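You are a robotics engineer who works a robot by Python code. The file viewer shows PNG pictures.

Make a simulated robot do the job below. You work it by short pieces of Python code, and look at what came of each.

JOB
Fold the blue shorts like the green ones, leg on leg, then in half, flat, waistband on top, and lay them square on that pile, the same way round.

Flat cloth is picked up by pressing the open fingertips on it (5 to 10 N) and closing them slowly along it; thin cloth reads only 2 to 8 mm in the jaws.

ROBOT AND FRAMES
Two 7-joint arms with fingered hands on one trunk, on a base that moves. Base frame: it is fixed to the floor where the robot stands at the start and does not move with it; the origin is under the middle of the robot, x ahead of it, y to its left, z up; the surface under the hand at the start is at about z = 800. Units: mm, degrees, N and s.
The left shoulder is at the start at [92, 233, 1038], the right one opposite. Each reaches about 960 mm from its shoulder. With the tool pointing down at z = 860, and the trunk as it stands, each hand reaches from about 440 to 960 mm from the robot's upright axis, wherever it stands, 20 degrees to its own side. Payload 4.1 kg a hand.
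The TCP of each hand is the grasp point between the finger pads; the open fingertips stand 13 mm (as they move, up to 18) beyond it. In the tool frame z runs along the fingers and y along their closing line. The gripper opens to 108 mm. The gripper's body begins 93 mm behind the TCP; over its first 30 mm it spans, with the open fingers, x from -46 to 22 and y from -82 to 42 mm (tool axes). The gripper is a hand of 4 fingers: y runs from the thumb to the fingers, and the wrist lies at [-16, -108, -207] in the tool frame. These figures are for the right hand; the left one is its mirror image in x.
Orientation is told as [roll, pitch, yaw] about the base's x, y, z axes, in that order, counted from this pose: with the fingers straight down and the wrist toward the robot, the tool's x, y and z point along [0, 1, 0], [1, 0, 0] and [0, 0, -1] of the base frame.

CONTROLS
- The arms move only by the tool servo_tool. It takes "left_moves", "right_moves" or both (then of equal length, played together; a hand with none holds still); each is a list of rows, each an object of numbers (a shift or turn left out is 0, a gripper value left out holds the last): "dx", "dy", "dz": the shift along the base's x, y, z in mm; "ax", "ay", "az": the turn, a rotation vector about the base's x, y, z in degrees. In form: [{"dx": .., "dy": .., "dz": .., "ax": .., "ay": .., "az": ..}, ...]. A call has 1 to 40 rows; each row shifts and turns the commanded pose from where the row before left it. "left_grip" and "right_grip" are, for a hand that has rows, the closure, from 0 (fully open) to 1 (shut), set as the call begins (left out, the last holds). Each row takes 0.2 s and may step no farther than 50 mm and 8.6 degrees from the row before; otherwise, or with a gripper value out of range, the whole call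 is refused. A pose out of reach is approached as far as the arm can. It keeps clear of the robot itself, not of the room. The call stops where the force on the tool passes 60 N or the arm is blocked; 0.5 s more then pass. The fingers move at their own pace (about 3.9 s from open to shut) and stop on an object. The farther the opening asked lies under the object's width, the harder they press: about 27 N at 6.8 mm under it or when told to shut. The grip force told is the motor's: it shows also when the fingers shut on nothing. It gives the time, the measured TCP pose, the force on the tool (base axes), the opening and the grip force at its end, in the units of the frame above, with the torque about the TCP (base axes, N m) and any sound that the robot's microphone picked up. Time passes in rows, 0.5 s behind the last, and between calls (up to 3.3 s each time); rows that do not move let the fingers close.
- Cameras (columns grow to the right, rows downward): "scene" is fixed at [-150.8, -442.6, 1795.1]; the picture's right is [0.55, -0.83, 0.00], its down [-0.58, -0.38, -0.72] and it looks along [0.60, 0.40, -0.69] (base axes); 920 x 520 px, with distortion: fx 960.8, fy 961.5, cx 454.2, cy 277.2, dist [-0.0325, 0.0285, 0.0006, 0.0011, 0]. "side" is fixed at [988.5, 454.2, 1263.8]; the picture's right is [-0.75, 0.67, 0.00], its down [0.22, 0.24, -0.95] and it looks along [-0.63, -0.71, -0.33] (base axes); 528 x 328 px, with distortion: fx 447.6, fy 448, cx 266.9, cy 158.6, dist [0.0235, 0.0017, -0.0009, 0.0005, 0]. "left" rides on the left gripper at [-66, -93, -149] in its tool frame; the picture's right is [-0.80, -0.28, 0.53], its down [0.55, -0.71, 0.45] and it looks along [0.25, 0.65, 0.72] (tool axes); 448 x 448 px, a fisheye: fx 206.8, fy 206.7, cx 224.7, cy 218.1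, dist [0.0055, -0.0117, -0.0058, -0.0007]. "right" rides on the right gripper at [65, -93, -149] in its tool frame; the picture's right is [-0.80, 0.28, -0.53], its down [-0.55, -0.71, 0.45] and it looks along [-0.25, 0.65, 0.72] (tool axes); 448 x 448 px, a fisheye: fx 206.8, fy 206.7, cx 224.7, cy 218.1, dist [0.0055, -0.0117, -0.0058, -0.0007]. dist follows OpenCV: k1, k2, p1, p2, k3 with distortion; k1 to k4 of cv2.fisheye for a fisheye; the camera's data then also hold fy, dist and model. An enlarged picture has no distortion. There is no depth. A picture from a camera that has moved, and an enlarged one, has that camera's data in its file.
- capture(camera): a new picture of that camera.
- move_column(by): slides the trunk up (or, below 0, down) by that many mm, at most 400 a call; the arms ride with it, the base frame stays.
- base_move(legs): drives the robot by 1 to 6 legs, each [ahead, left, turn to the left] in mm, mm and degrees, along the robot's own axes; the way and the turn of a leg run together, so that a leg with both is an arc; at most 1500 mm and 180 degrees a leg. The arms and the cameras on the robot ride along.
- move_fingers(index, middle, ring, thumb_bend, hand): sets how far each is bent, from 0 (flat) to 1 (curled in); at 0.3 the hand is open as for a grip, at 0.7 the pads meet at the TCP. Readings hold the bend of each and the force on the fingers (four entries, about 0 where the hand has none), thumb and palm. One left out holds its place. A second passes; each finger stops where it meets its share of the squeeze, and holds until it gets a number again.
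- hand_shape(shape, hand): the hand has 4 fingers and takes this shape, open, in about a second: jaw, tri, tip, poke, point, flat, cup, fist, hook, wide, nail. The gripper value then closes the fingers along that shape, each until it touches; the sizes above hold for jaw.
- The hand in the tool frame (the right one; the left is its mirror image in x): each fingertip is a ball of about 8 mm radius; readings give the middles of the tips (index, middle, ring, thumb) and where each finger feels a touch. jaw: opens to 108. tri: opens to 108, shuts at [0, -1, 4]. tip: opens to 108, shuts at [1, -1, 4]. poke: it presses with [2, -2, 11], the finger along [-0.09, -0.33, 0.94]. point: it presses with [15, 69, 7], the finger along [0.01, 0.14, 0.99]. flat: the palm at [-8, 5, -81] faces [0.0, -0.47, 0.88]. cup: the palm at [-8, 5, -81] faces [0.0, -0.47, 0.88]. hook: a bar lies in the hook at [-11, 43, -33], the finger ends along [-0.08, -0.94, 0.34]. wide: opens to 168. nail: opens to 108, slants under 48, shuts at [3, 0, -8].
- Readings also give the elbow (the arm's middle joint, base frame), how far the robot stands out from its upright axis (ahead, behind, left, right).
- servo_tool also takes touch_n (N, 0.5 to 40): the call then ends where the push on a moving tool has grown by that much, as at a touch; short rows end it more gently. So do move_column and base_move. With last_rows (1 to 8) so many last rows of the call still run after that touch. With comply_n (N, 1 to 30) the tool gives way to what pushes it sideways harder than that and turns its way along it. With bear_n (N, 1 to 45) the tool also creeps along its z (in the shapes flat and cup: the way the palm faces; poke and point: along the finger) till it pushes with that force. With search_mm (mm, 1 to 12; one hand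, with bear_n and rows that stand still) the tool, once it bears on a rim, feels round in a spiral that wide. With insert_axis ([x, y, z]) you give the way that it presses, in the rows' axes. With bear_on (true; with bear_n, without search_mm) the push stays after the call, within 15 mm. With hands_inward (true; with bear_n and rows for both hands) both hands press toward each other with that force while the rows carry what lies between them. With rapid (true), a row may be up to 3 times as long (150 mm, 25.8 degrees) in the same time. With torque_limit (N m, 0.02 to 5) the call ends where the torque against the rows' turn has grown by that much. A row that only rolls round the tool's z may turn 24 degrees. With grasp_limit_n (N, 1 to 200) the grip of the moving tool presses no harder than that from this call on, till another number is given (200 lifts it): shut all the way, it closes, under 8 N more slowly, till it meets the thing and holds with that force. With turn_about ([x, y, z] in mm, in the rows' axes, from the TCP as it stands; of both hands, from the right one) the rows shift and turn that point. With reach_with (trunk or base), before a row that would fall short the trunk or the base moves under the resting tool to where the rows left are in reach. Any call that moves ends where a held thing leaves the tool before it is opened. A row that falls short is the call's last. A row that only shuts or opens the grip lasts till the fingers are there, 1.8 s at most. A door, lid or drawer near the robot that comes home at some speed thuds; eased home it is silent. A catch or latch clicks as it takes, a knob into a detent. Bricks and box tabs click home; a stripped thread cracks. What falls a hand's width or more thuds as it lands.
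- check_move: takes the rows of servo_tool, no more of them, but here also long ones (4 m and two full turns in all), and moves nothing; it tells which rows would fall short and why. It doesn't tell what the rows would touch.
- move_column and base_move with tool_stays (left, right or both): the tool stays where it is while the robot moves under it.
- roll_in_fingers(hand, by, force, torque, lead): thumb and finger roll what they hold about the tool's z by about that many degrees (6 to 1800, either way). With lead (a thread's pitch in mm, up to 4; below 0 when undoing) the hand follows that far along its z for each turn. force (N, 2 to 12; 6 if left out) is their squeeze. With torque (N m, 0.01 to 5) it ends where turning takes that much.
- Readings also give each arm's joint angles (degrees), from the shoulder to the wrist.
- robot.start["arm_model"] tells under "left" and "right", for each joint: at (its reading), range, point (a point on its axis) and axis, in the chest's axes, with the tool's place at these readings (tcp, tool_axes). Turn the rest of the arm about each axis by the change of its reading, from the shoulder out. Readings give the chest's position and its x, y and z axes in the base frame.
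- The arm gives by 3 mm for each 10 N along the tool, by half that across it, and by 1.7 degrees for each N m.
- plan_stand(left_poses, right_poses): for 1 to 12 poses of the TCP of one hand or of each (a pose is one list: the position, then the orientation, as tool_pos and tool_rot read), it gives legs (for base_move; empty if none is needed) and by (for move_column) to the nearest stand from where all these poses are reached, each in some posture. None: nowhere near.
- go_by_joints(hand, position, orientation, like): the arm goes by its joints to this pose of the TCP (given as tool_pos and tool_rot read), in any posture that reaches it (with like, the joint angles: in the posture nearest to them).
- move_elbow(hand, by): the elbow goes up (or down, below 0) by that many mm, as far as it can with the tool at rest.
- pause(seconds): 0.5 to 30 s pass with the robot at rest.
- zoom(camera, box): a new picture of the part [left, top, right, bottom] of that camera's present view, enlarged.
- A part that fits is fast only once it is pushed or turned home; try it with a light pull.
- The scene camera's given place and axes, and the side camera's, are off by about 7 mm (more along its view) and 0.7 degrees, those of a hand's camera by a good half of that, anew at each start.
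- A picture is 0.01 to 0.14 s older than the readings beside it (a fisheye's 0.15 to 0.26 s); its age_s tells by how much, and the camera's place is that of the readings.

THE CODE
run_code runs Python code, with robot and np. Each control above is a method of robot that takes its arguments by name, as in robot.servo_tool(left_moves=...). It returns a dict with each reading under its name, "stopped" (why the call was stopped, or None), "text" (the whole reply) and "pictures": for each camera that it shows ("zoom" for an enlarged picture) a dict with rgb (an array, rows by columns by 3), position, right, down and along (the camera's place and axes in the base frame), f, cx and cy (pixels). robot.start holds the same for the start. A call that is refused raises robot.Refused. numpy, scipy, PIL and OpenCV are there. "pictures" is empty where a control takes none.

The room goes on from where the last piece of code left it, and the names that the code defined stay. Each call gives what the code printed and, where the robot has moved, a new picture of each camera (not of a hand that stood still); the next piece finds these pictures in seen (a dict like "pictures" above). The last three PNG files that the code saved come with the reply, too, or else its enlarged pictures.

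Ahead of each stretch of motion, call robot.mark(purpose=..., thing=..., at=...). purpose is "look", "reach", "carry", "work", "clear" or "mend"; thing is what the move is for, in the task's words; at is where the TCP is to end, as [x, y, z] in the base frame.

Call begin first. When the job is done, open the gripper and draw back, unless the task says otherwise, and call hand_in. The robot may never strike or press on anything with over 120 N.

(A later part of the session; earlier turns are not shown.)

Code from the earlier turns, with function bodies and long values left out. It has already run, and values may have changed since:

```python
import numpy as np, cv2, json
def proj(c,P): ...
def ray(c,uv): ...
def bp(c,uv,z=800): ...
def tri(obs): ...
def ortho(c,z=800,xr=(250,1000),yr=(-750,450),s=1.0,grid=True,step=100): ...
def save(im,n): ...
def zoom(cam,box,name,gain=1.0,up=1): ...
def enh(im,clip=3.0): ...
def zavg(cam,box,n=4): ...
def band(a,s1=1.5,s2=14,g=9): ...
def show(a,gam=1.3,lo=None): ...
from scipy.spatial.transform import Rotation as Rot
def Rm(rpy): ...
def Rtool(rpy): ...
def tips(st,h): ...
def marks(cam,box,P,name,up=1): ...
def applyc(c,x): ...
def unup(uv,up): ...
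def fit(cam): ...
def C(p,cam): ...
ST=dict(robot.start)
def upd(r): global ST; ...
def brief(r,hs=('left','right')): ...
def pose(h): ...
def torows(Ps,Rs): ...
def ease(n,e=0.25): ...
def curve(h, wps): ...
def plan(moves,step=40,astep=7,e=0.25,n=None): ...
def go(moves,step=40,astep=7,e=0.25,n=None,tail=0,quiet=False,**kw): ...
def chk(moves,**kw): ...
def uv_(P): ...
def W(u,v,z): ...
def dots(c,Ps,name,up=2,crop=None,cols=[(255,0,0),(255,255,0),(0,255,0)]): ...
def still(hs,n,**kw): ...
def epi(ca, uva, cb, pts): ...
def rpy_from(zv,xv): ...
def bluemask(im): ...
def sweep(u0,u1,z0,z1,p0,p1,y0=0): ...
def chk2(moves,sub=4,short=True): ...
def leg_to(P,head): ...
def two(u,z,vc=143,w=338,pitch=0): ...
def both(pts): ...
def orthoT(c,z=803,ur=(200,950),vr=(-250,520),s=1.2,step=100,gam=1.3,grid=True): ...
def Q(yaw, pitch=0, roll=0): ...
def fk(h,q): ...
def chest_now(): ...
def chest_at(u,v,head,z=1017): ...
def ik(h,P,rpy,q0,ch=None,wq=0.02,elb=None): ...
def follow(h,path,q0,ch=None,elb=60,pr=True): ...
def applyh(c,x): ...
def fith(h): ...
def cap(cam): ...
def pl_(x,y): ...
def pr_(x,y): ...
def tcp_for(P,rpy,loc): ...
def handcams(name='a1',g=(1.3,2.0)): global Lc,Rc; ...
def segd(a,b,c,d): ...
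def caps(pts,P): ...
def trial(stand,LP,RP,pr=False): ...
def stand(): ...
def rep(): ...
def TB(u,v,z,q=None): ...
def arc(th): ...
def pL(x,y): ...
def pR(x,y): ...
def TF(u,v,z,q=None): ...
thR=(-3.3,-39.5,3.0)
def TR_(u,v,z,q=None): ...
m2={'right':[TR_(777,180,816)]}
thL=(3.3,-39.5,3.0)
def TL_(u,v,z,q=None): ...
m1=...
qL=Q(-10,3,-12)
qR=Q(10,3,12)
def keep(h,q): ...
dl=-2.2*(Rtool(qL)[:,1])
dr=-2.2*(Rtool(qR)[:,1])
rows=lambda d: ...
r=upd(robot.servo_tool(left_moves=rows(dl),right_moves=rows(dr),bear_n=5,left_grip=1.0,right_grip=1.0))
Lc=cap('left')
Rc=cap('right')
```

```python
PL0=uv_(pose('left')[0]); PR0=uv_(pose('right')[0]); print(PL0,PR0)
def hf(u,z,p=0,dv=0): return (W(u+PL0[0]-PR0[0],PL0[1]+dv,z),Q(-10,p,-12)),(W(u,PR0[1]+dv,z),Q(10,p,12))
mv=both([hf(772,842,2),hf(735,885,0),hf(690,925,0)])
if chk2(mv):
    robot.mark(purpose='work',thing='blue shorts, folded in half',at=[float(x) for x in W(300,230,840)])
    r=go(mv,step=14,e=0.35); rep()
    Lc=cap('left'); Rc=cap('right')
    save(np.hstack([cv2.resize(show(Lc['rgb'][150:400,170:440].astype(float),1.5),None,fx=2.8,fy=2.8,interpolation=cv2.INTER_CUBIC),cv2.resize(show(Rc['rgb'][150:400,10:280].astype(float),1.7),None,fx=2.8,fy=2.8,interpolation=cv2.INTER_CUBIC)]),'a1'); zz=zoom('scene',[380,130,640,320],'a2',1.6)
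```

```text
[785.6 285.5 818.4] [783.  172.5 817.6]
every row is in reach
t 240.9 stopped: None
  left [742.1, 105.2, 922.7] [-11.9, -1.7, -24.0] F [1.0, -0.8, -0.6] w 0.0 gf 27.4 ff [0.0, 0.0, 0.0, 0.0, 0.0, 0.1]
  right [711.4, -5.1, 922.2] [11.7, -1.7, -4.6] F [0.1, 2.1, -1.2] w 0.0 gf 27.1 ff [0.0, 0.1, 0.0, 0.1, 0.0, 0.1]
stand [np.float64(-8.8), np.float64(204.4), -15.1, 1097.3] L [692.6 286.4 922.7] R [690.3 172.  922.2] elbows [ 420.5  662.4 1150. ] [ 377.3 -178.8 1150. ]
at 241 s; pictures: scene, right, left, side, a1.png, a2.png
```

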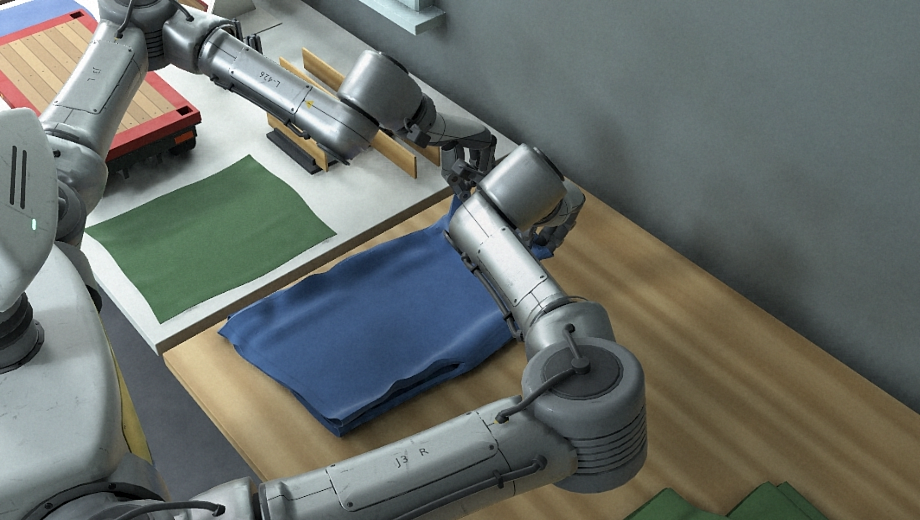

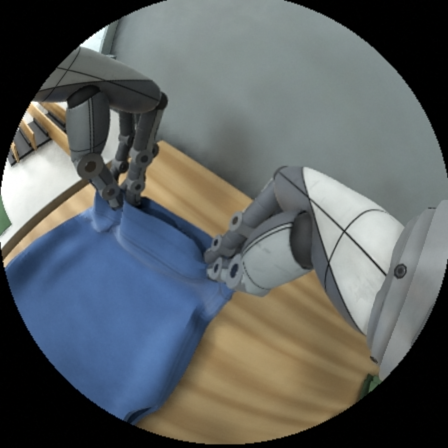

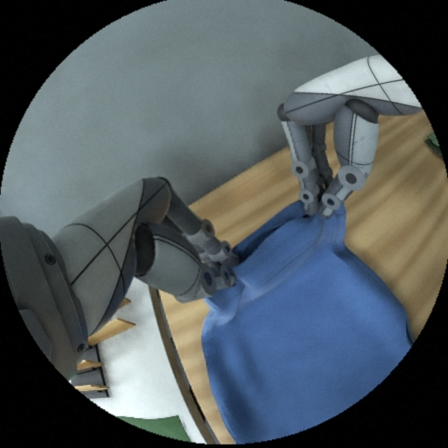

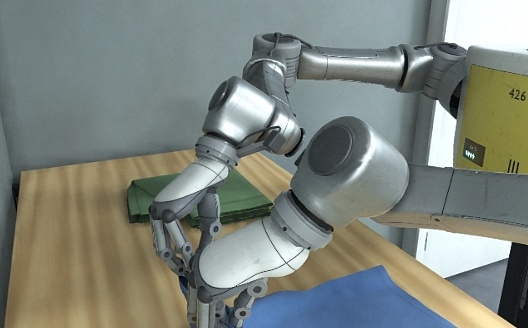

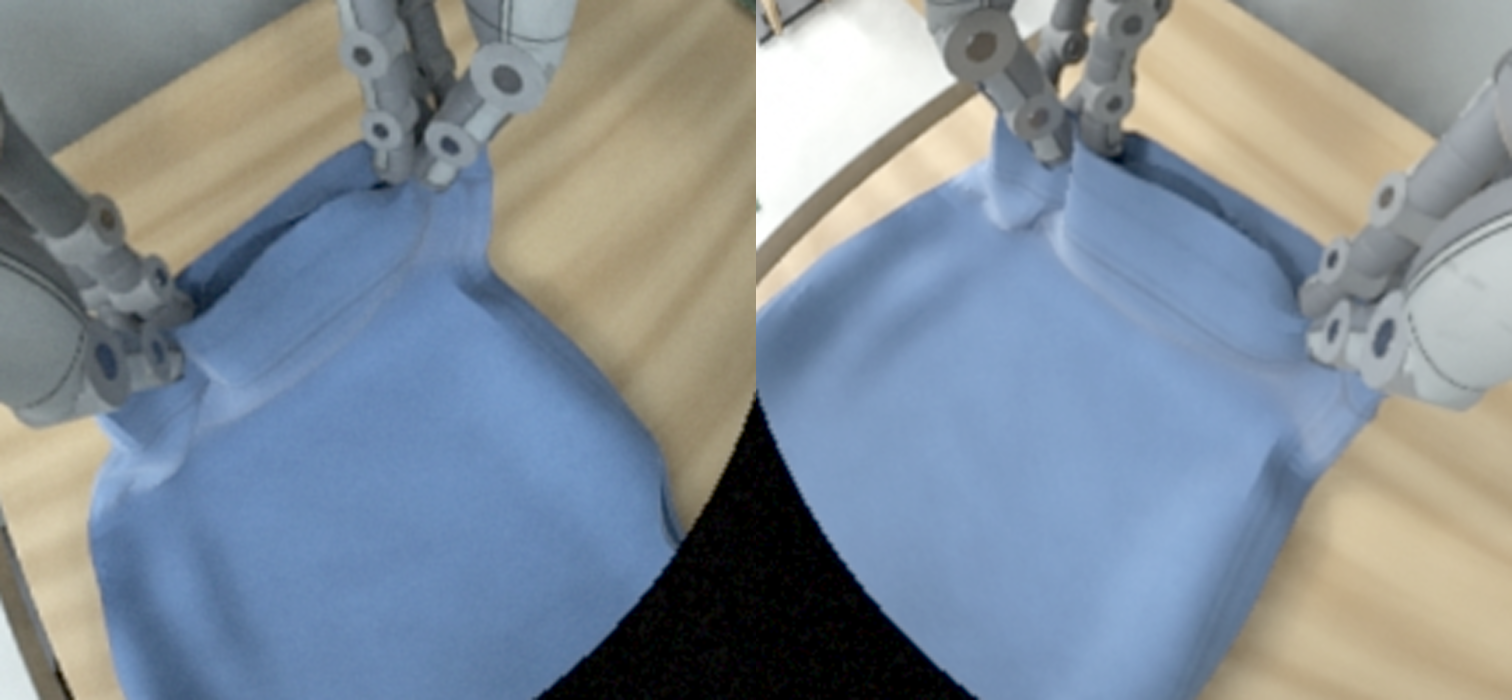

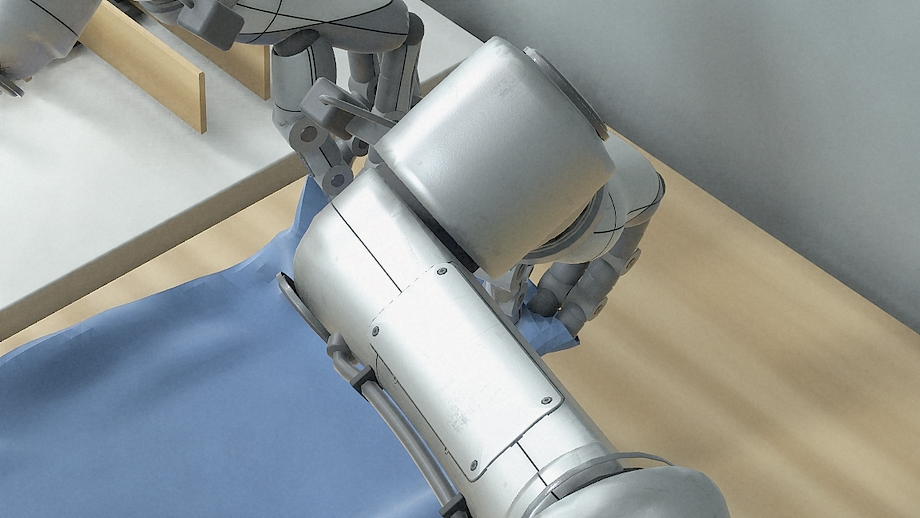

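```python
zz=zoom('side',[150,230,300,328],'a1',1.4,2)
def cl(x,y): return (170+(x+.5)/2.8-.5,150+(y+.5)/2.8-.5)
def cr(x,y): return (10+(x-756+.5)/2.8-.5,150+(y+.5)/2.8-.5)
for q in [(200,255),(260,205),(320,163),(360,142)]:
    b=epi(Lc,cl(*q),Rc,[cr(*p) for p in [(1125,132),(1150,135),(1200,165),(1260,200),(1325,243)]]); print('back',uv_(b[0]),b[1])
for q in [(215,305),(270,250),(330,202)]:
    b=epi(Lc,cl(*q),Rc,[cr(*p) for p in [(1082,148),(1130,170),(1200,205),(1260,250),(1300,300)]]); print('front',uv_(b[0]),b[1])
```

```text
back [716.8 256.4 904.2] 0.01
back [731.5 223.  888.8] 0.02
back [722.5 195.8 901.5] 0.01
back [673.6 208.3 966.2] 0.01
front [682.8 262.5 924.9] 0.01
front [785.4 211.6 767.8] 0.03
front [674.8 220.  948.2] 0.47
at 241 s; pictures: a1.png
```

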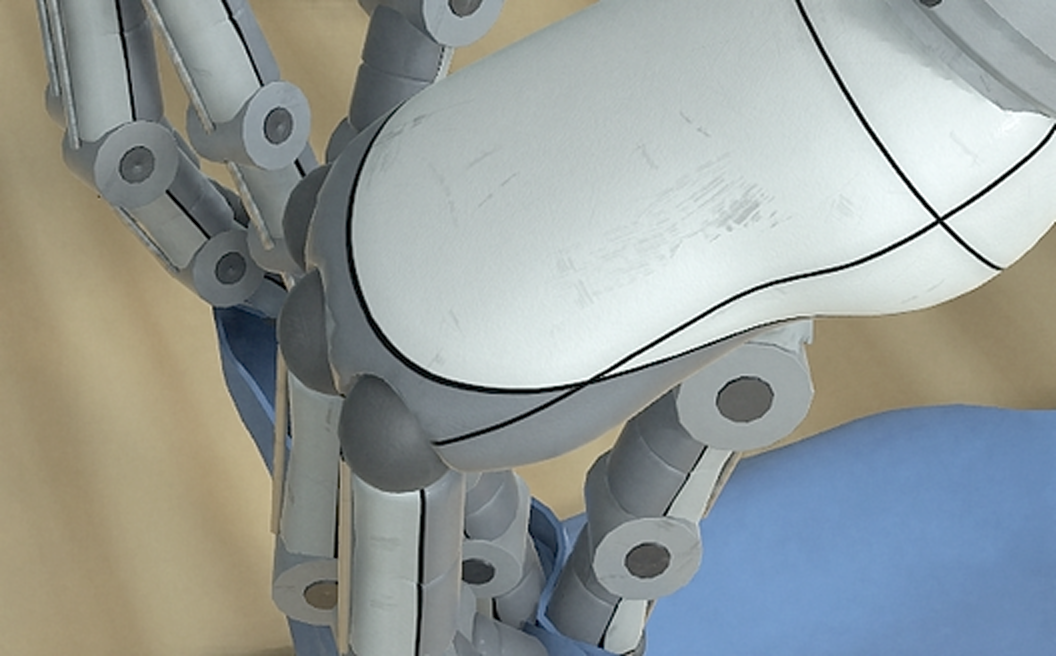

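```python
for u0 in (-240,-270,-300):
  for p in (0,-15):
    LP=[hf(430,950)[0],hf(360,895,p/2)[0],hf(300,838,p)[0]]; RP=[hf(430,950)[1],hf(360,895,p/2)[1],hf(300,838,p)[1]]
    print(p,end=' '); trial((u0,204,-15,1099),LP,RP)
trial((-290,204,-15,1099),LP,RP,True)
```

```text
0 (-240, 204, -15, 1099) errL [0, 0, 0] errR [0, 0, 0] clear [23. 23. 23.] j4 [128, 139, 142] [99, 113, 121]
-15 (-240, 204, -15, 1099) errL [0, 0, 10] errR [0, 0, 0] clear [23. 23. 23.] j4 [128, 141, 142] [99, 116, 124]
0 (-270, 204, -15, 1099) errL [0, 0, 0] errR [0, 0, 0] clear [23. 23. 23.] j4 [122, 134, 140] [92, 107, 116]
-15 (-270, 204, -15, 1099) errL [0, 0, 0] errR [0, 0, 0] clear [23. 23. 23.] j4 [122, 136, 142] [92, 110, 119]
0 (-300, 204, -15, 1099) errL [0, 0, 0] errR [0, 0, 0] clear [23. 23. 23.] j4 [116, 128, 135] [85, 101, 111]
-15 (-300, 204, -15, 1099) errL [0, 0, 0] errR [0, 0, 0] clear [23. 23. 23.] j4 [116, 131, 137] [85, 104, 114]
left [432.6 285.5 950. ] [ 75  76 -75 118  58 -57  80] err 0.0 elbow [ 149.  654. 1159.] wrist [ 329.  362. 1145.]
left [362.6 285.5 895. ] [ 71  80 -88 133  28 -58 104] err 0.0 elbow [ 131.  676. 1149.] wrist [ 233.  359. 1075.]
left [302.6 285.5 838. ] [  75   76 -111  139   -2  -67  126] err 0.0 elbow [ 145.  662. 1143.] wrist [ 149.  355. 1000.]
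right [430.  172.5 950. ] [ 94  27 -83  88  65 -52  71] err 0.0 elbow [ 101. -164. 1160.] wrist [ 326.   96. 1145.]
right [360.  172.5 895. ] [ 92  32 -95 107  38 -51 100] err 0.0 elbow [  87. -202. 1151.] wrist [ 230.   99. 1075.]
right [300.  172.5 838. ] [  93   31 -111  116   13  -58  125] err 0.0 elbow [  90. -196. 1150.] wrist [ 146.  103. 1000.]
(-290, 204, -15, 1099) errL [0, 0, 0] errR [0, 0, 0] clear [23. 23. 23.] j4 [118, 133, 139] [87, 106, 116]
at 241 s; pictures: none, as the robot has not moved
```

```python
x,y,h=ST['robot x, y, heading']; s=stand()
r=upd(robot.base_move(legs=[leg_to(W(s[0]-270,s[1],0),h)])); brief(r); rep()
save(orthoT(cap('scene'),812,ur=(200,760),vr=(-50,480),s=1.6,step=50),'a1')
Lc=cap('left'); Rc=cap('right')
save(np.hstack([orthoT(Lc,808,ur=(220,680),vr=(80,470),s=1.8,step=50),orthoT(Rc,808,ur=(220,680),vr=(80,470),s=1.8,step=50,gam=1.7)]),'a3')
```

```text
t 243.5 stopped: None
  left [481.1, 172.5, 922.1] [-11.8, -2.0, -24.0] F [1.3, -0.5, 0.8] w 0.0 gf 27.3 ff [0.0, 0.0, 0.0, 0.1, 0.1, 0.0]
  right [450.2, 62.0, 921.8] [11.7, -1.7, -4.6] F [0.5, 0.3, 0.0] w 0.0 gf 26.7 ff [0.1, 0.1, 0.0, 0.0, 0.0, 0.0]
stand [np.float64(-280.1), np.float64(203.4), -14.9, 1097.3] L [423.1 286.7 922.1] R [420.6 172.  921.8] elbows [ 150.8  663.3 1149. ] [ 106.9 -179.  1150. ]
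at 243 s; pictures: scene, right, left, side, a1.png, a3.png
```

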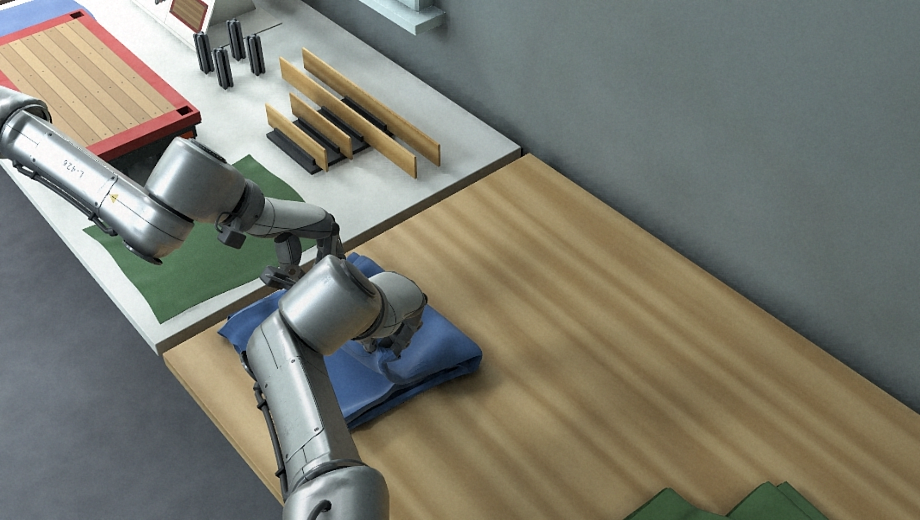

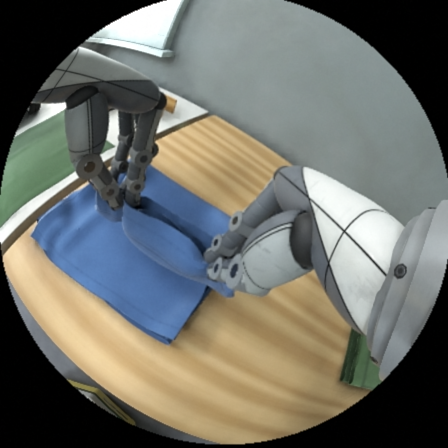

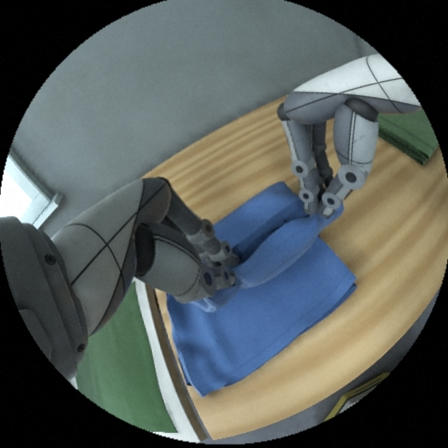

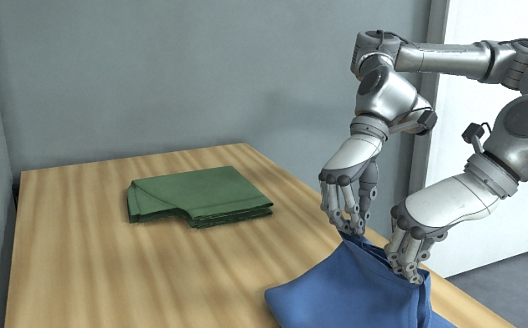

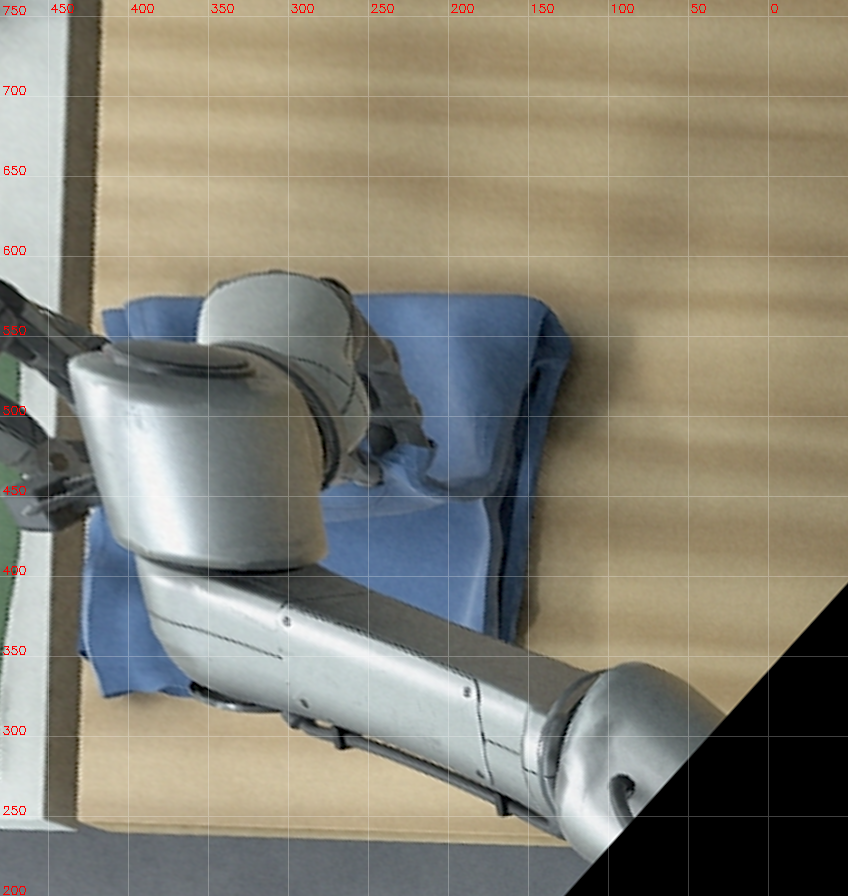

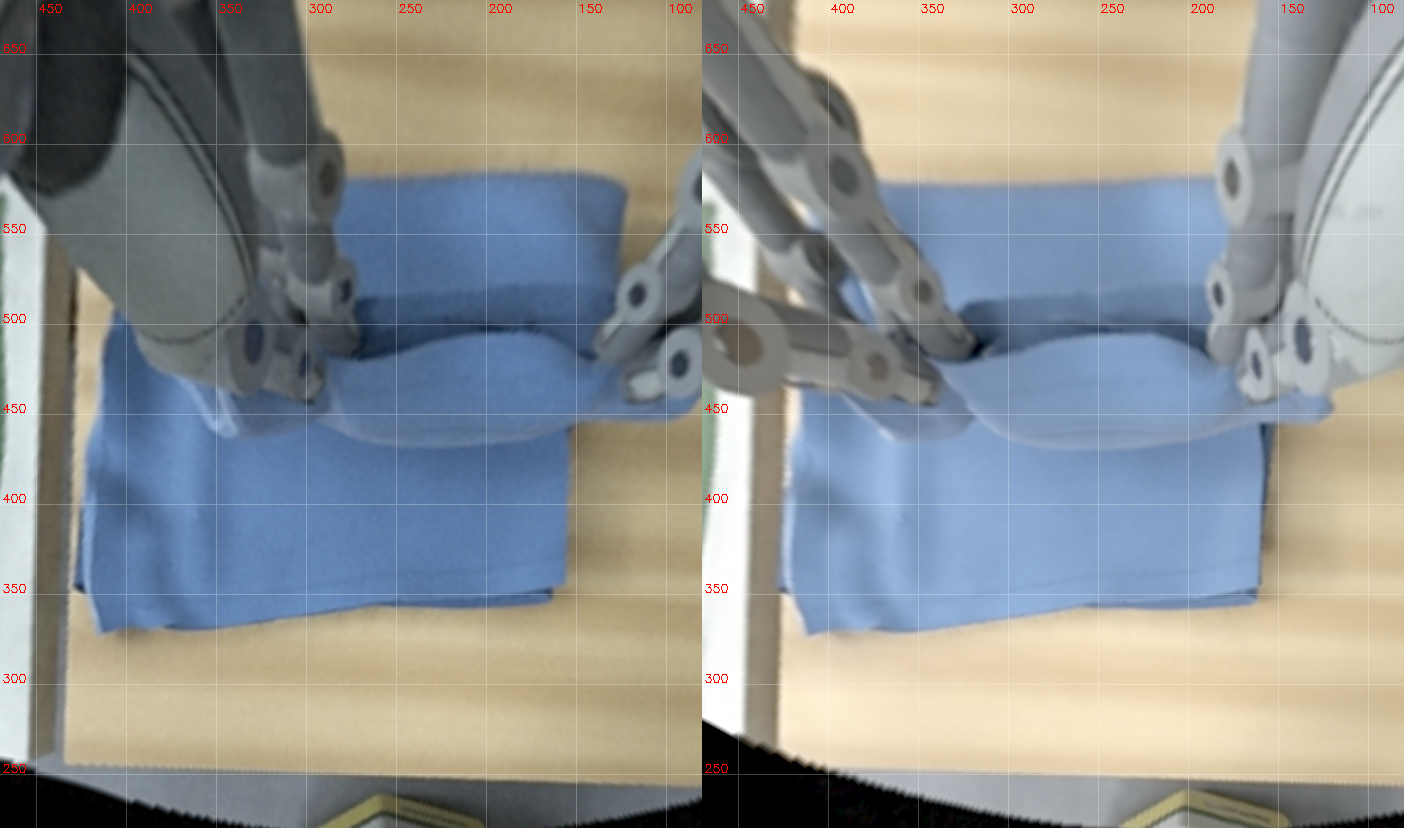

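```python
mv=both([hf(385,905,-5,1),hf(340,868,-13,2),hf(312,842,-20,2),hf(304,832,-22,2)])
if chk2(mv):
    r=go(mv,step=12,astep=3,e=0.35); rep(); print(ST['left_joint angles'],ST['right_joint angles'])
    save(orthoT(cap('scene'),815,ur=(200,760),vr=(-50,480),s=1.6,step=50),'a1')
    Lc=cap('left'); Rc=cap('right')
    save(np.hstack([orthoT(Lc,815,ur=(220,680),vr=(80,470),s=1.8,step=50),orthoT(Rc,815,ur=(220,680),vr=(80,470),s=1.8,step=50,gam=1.7)]),'a3')
    zz=zoom('side',[270,215,528,328],'a2',1.3,2)
```

```text
every row is in reach
t 247.2 stopped: None
  left [368.2, 202.2, 832.2] [-8.8, -23.2, -20.4] F [2.1, -1.9, 0.4] w 0.0 gf 27.1 ff [0.0, 0.0, 0.0, 0.0, 0.0, 0.1]
  right [337.6, 93.4, 832.7] [8.9, -23.1, -8.6] F [1.2, 1.6, -0.7] w 0.0 gf 27.2 ff [0.1, 0.0, 0.0, 0.0, 0.0, 0.0]
stand [np.float64(-280.0), np.float64(203.5), -14.9, 1096.6] L [306.3 287.4 832.2] R [303.8 174.4 832.7] elbows [ 121.3  685.7 1034. ] [  73.9 -223.6 1015. ]
[46.2, 72.8, -82.4, 140.9, -8.9, -77.1, 111.3] [72.3, 29.8, -92.8, 117.9, 3.4, -71.8, 105.9]
at 247 s; pictures: scene, right, left, side, a1.png, a3.png, a2.png
```

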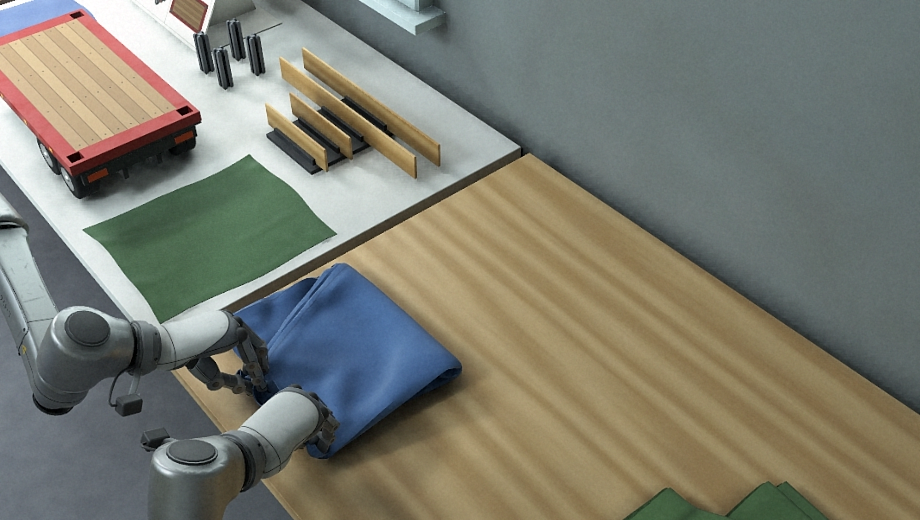

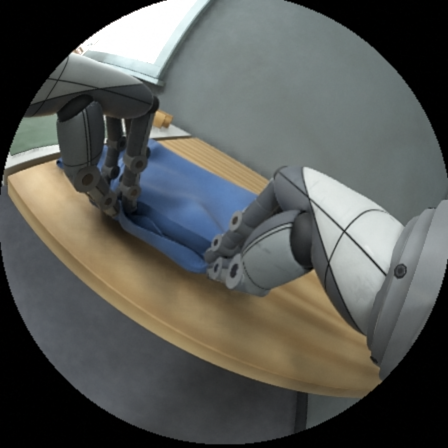

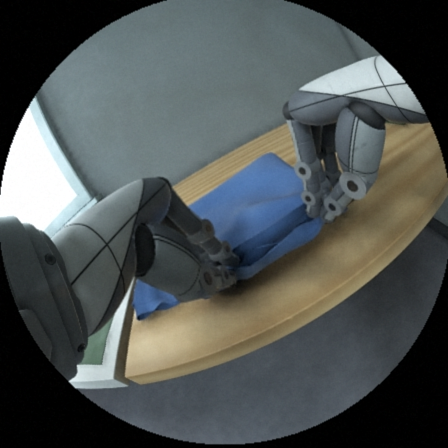

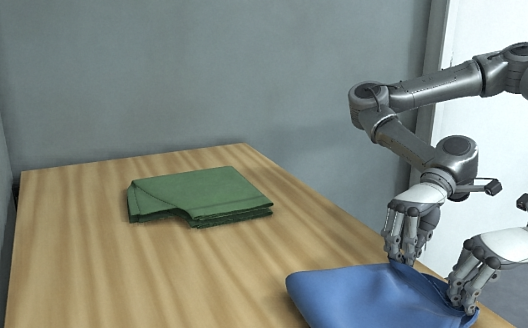

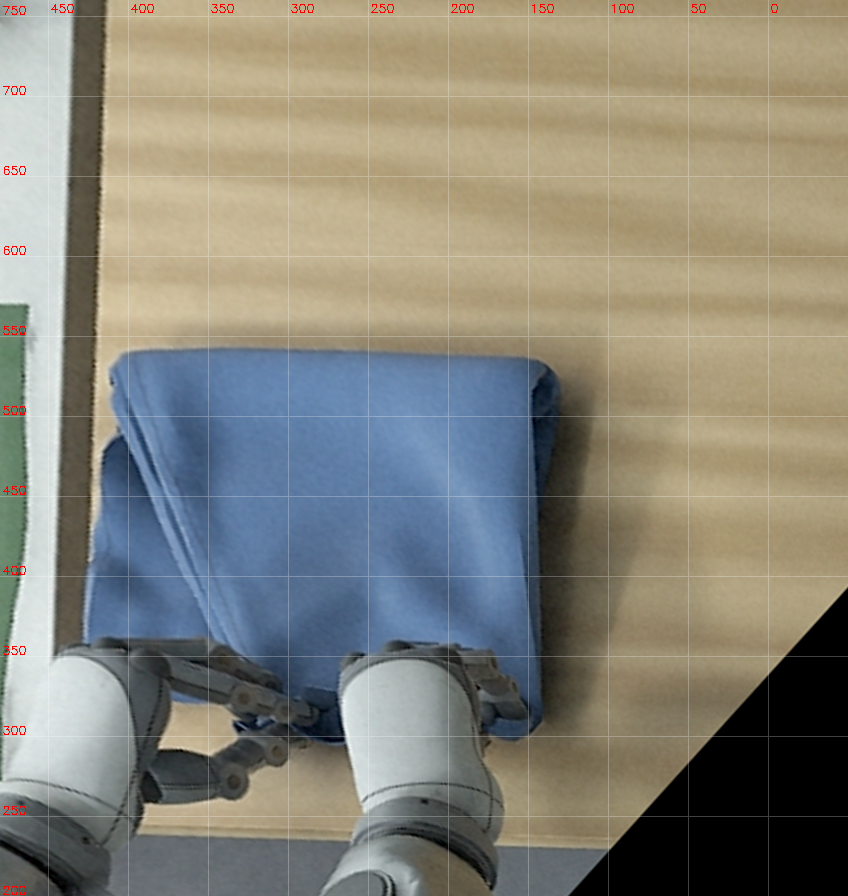

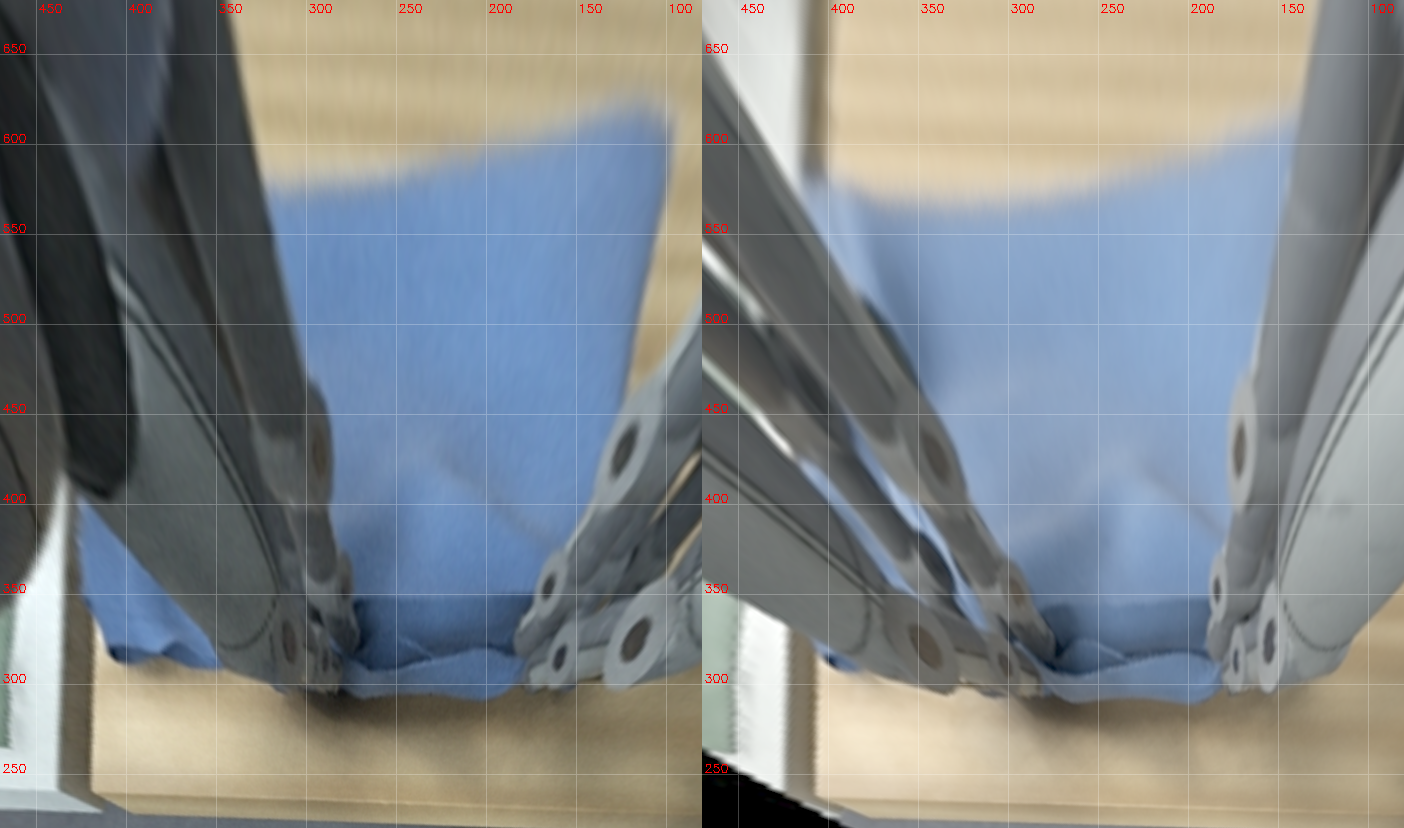

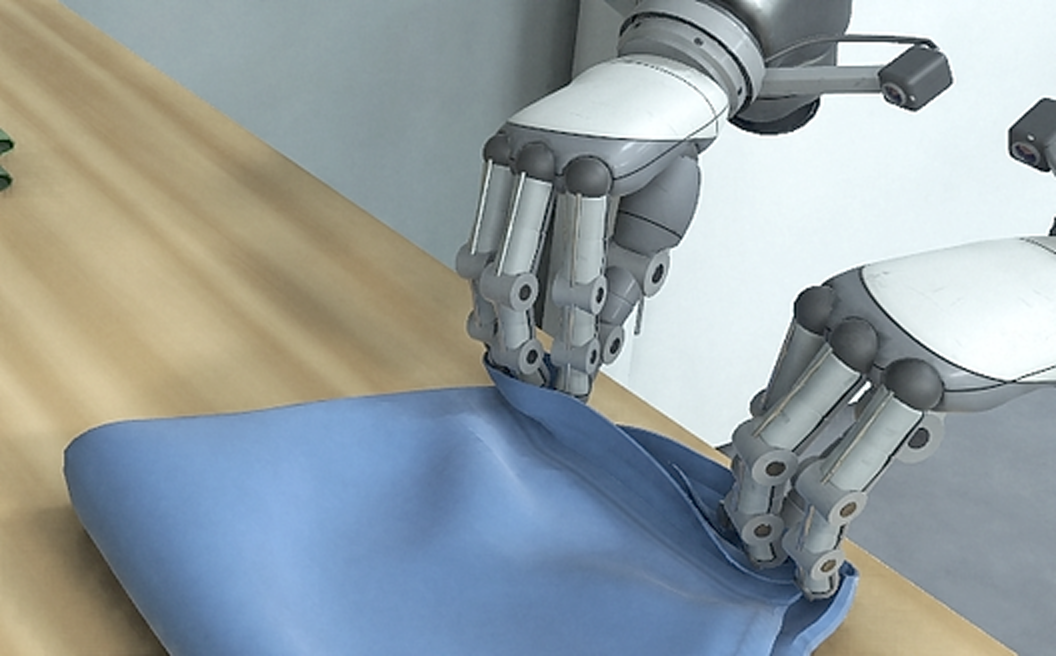

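```python
m1=both([hf(293,832,-17,2)]); m2=both([hf(276,838,-9,2),hf(266,856,-3,2),hf(275,900,0,2)])
if chk2({h:m1[h]+m2[h] for h in m1}):
    robot.mark(purpose='clear',thing='waistband of the blue shorts',at=[float(x) for x in W(275,230,900)])
    r=go(m1,n=4,e=0,left_grip=0.78,right_grip=0.78)
    r=go(m2,step=10,astep=3,e=0.25); rep()
    Lc=cap('left'); Rc=cap('right')
    save(np.hstack([orthoT(Lc,815,ur=(220,680),vr=(80,470),s=1.8,step=50),orthoT(Rc,815,ur=(220,680),vr=(80,470),s=1.8,step=50,gam=1.7)]),'a3')
    zz=zoom('side',[270,215,528,328],'a2',1.3,2)
```

```text
every row is in reach
t 248.4 stopped: None
  left [357.7, 205.5, 832.3] [-9.3, -19.1, -20.8] F [1.4, -2.0, -0.1] w 24.6 gf 0.1 ff [0.0, 0.0, 0.0, 0.0, 0.1, 0.0]
  right [326.6, 95.8, 831.8] [9.5, -19.0, -7.7] F [1.0, 3.3, 0.8] w 24.9 gf 0.1 ff [0.1, 0.1, 0.0, 0.0, 0.0, 0.0]
t 251.3 stopped: None
  left [340.6, 208.8, 900.1] [-12.0, -1.9, -24.2] F [-0.4, -0.8, -1.4] w 24.4 gf 0.1 ff [0.0, 0.1, 0.0, 0.0, 0.0, 0.0]
  right [310.2, 101.0, 899.8] [11.5, -2.2, -4.7] F [1.4, 1.5, 2.1] w 24.6 gf 0.0 ff [0.1, 0.0, 0.1, 0.0, 0.0, 0.0]
stand [np.float64(-280.0), np.float64(203.5), -14.9, 1097.3] L [278.  286.9 900.1] R [275.3 175.  899.8] elbows [ 119.7  631.6 1301. ] [  84.4 -232.3 1123. ]
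at 251 s; pictures: scene, right, left, side, a3.png, a2.png
```

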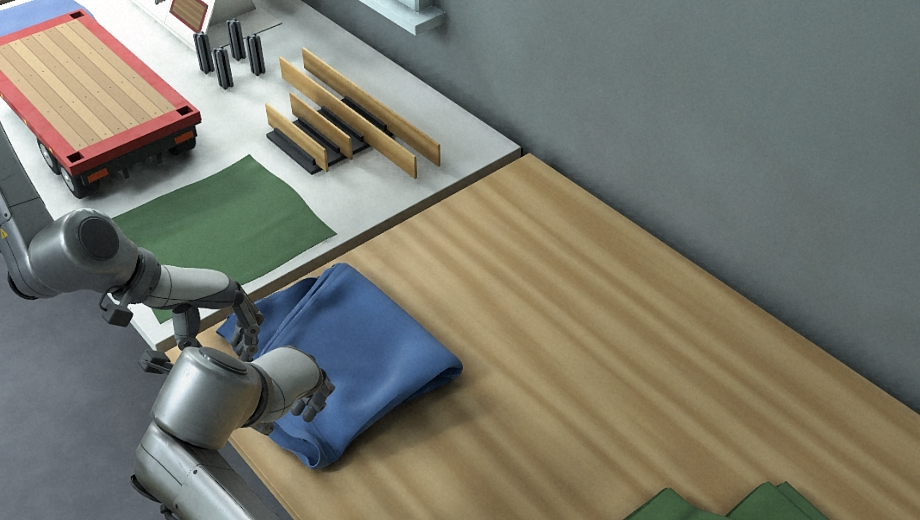

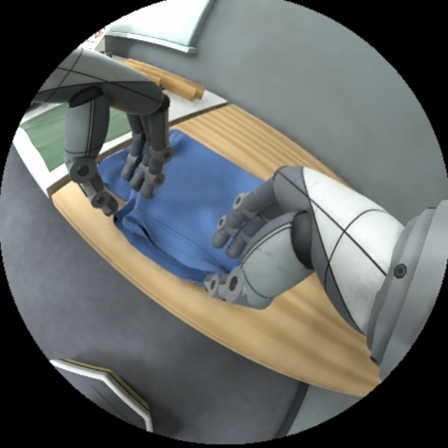

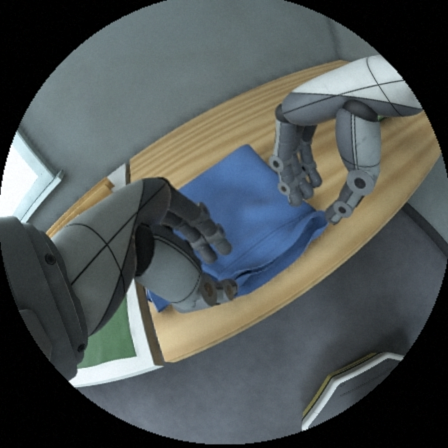

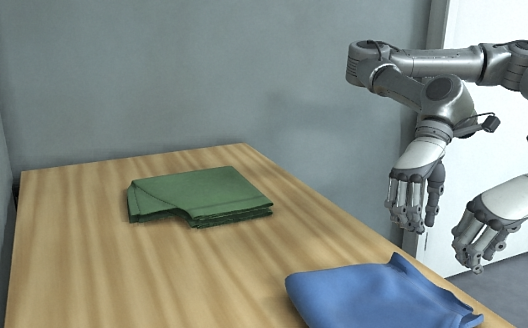

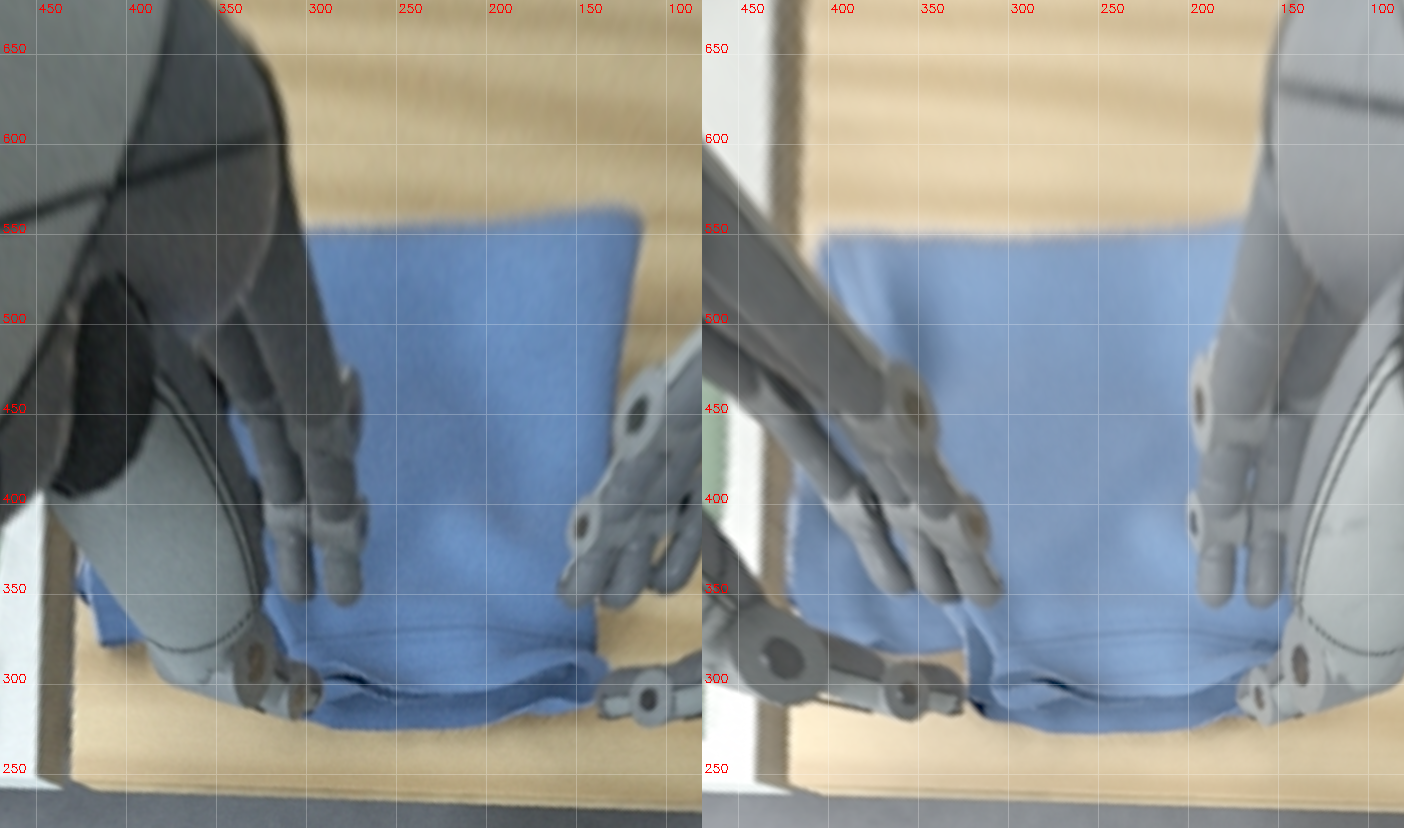

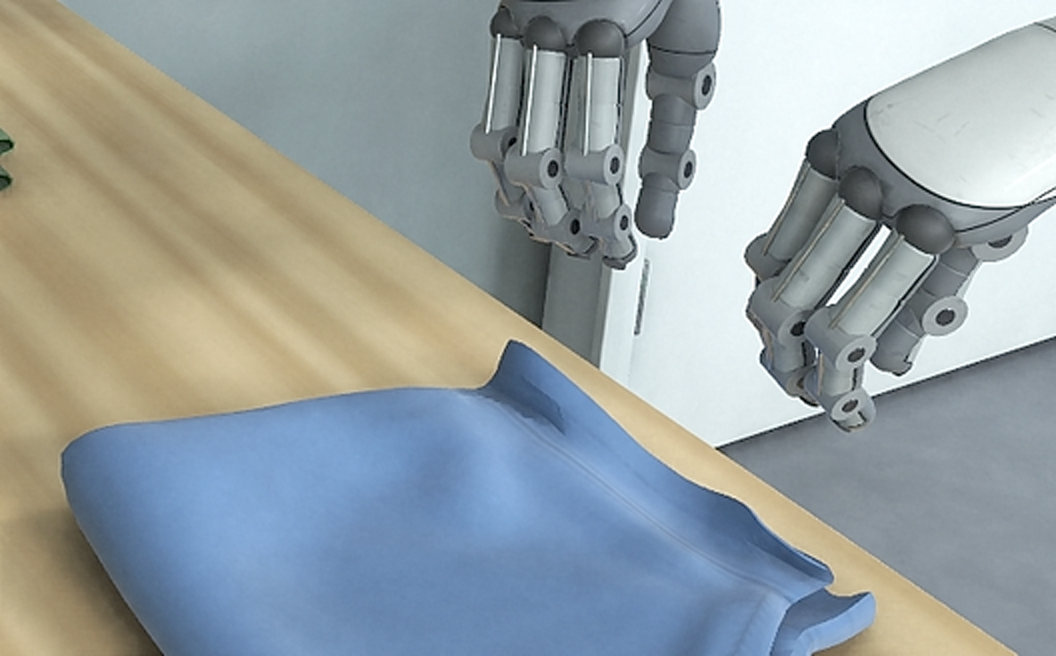

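```python
def put(v,z,yl=0,yr=8,p=0,du=0,rl=-5,rr=5):
    # grip turned by -90 about z: pick orientation Q(yaw,pitch,roll) then the turn
    T=Rot.from_euler('z',-90,degrees=True)
    f=lambda q:(T*Rot.from_euler('xyz',q,degrees=True)).as_euler('xyz',degrees=True)
    return (W(621+du,v,z),f(Q(yl,p,rl))),(W(434+du,v,z),f(Q(yr,p,rr)))
pts=[put(-115,1075),put(-250,960),put(-389,853),put(-389,853,p=15)]
LP=[p[0] for p in pts]; RP=[p[1] for p in pts]
qs0=(ST['left_joint angles'],ST['right_joint angles'])
ST['left_joint angles']=[80,60,-60,100,75,-65,30]; ST['right_joint angles']=[90,30,-80,90,60,-60,100]
for s in [(-20,60,-45,1099),(0,80,-55,1099),(20,100,-60,1099),(-40,30,-50,1099),(0,60,-60,1150),(-60,0,-45,1150)]:
    trial(s,LP,RP)
trial((0,70,-55,1099),LP,RP,True)
ST['left_joint angles'],ST['right_joint angles']=qs0
```

```text
(-20, 60, -45, 1099) errL [0, 0, 0, 0] errR [0, 0, 0, 0] clear [97. 97. 97. 97.] j4 [112, 105, 81, 65] [103, 112, 108, 106]
(0, 80, -55, 1099) errL [0, 0, 0, 0] errR [0, 0, 0, 0] clear [97. 97. 97. 97.] j4 [118, 113, 92, 80] [102, 108, 101, 98]
(20, 100, -60, 1099) errL [0, 0, 0, 0] errR [0, 0, 0, 0] clear [97. 97. 97. 97.] j4 [125, 118, 97, 85] [104, 108, 99, 96]
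(-40, 30, -50, 1099) errL [0, 0, 0, 0] errR [0, 0, 0, 0] clear [97. 97. 97. 97.] j4 [111, 108, 88, 76] [93, 103, 100, 98]
(0, 60, -60, 1150) errL [0, 0, 0, 0] errR [0, 0, 0, 0] clear [78. 97. 97. 97.] j4 [127, 120, 98, 88] [100, 104, 95, 93]
(-60, 0, -45, 1150) errL [0, 0, 0, 0] errR [0, 0, 0, 0] clear [97. 97. 97. 97.] j4 [110, 104, 81, 68] [92, 102, 99, 99]
left [ 621. -115. 1075.] [ 26  95   2 119 111 -73   6] err 0.0 elbow [ 584.  307. 1159.] wrist [ 655.   -7. 1280.]
left [ 621. -250.  960.] [ 57  83 -47 115  92 -57  13] err 0.0 elbow [ 622.  199. 1133.] wrist [ 655. -142. 1165.]
left [ 621. -389.  853.] [ 78  64 -85  95  89 -38  15] err 0.0 elbow [ 620.   52. 1138.] wrist [ 655. -281. 1058.]
left [ 621. -389.  853.] [ 85  56 -89  83 101 -54   7] err 0.0 elbow [ 601.   -8. 1156.] wrist [ 657. -338. 1079.]
right [ 434. -115. 1075.] [ 120    3  -66  102   89 -114  149] err 0.1 elbow [ 182. -288. 1279.] wrist [ 385.  -10. 1278.]
right [ 434. -250.  960.] [  98   11  -76  108   68 -112  141] err 0.0 elbow [ 147. -393. 1163.] wrist [ 385. -145. 1163.]
right [ 434. -389.  853.] [ 95  21 -95 102  59 -88 135] err 0.0 elbow [  96. -442. 1154.] wrist [ 385. -284. 1056.]
right [ 434. -389.  853.] [ 94  25 -92 100  70 -78 127] err 0.0 elbow [  71. -459. 1157.] wrist [ 383. -341. 1076.]
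(0, 70, -55, 1099) errL [0, 0, 0, 0] errR [0, 0, 0, 0] clear [97. 97. 97. 97.] j4 [119, 115, 94, 82] [101, 108, 102, 99]
at 251 s; pictures: none, as the robot has not moved
```

```python
qL=Q(0,0,-5); qR=Q(8,0,5)
mv={'left':[(W(400,335,925),Q(-5,0,-8)),(W(525,362,905),qL)],'right':[(W(400,172,925),Q(9,0,8)),(W(525,180,905),qR)]}
if chk2(mv):
    robot.mark(purpose='reach',thing='half fold of the blue shorts',at=[float(x) for x in W(528,180,818)])
    r=go(mv,step=26,astep=4,e=0.3,left_grip=0.38,right_grip=0.38); rep(); print(ST['left_joint angles'],ST['right_joint angles'])
    Lc=cap('left'); Rc=cap('right'); sc=cap('scene'); sd=cap('side')
    save(np.hstack([orthoT(Lc,825,ur=(260,640),vr=(80,470),s=1.8,step=50),orthoT(Rc,825,ur=(260,640),vr=(80,470),s=1.8,step=50,gam=1.7)]),'a3')
    zs=C(zoom('side',[270,215,528,328],'a2',1.3,2),'side'); zc=C(zoom('scene',[200,250,480,480],'a1',1.6),'scene')
```

```text
every row is in reach
t 254.0 stopped: None
  left [598.4, 219.9, 904.7] [-5.3, 0.0, -14.5] F [-1.4, -1.3, 0.1] w 68.6 gf 0.0 ff [0.0, 0.0, 0.0, 0.0, 0.0, 0.0]
  right [553.6, 43.9, 905.2] [5.1, -0.2, -6.3] F [-0.3, 3.3, 0.9] w 65.8 gf 0.1 ff [0.0, 0.0, 0.0, 0.1, 0.0, 0.0]
stand [np.float64(-280.0), np.float64(203.5), -14.9, 1097.7] L [524.9 361.8 904.7] R [525.3 180.2 905.2] elbows [ 170.6  598.2 1255. ] [ 131.6  -62.2 1131. ]
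[104.8, 71.2, -124.0, 103.2, 61.1, -37.3, 89.4] [94.8, 10.4, -84.5, 57.2, 72.5, -51.7, 53.8]
at 254 s; pictures: scene, right, left, side, a3.png, a2.png, a1.png
```

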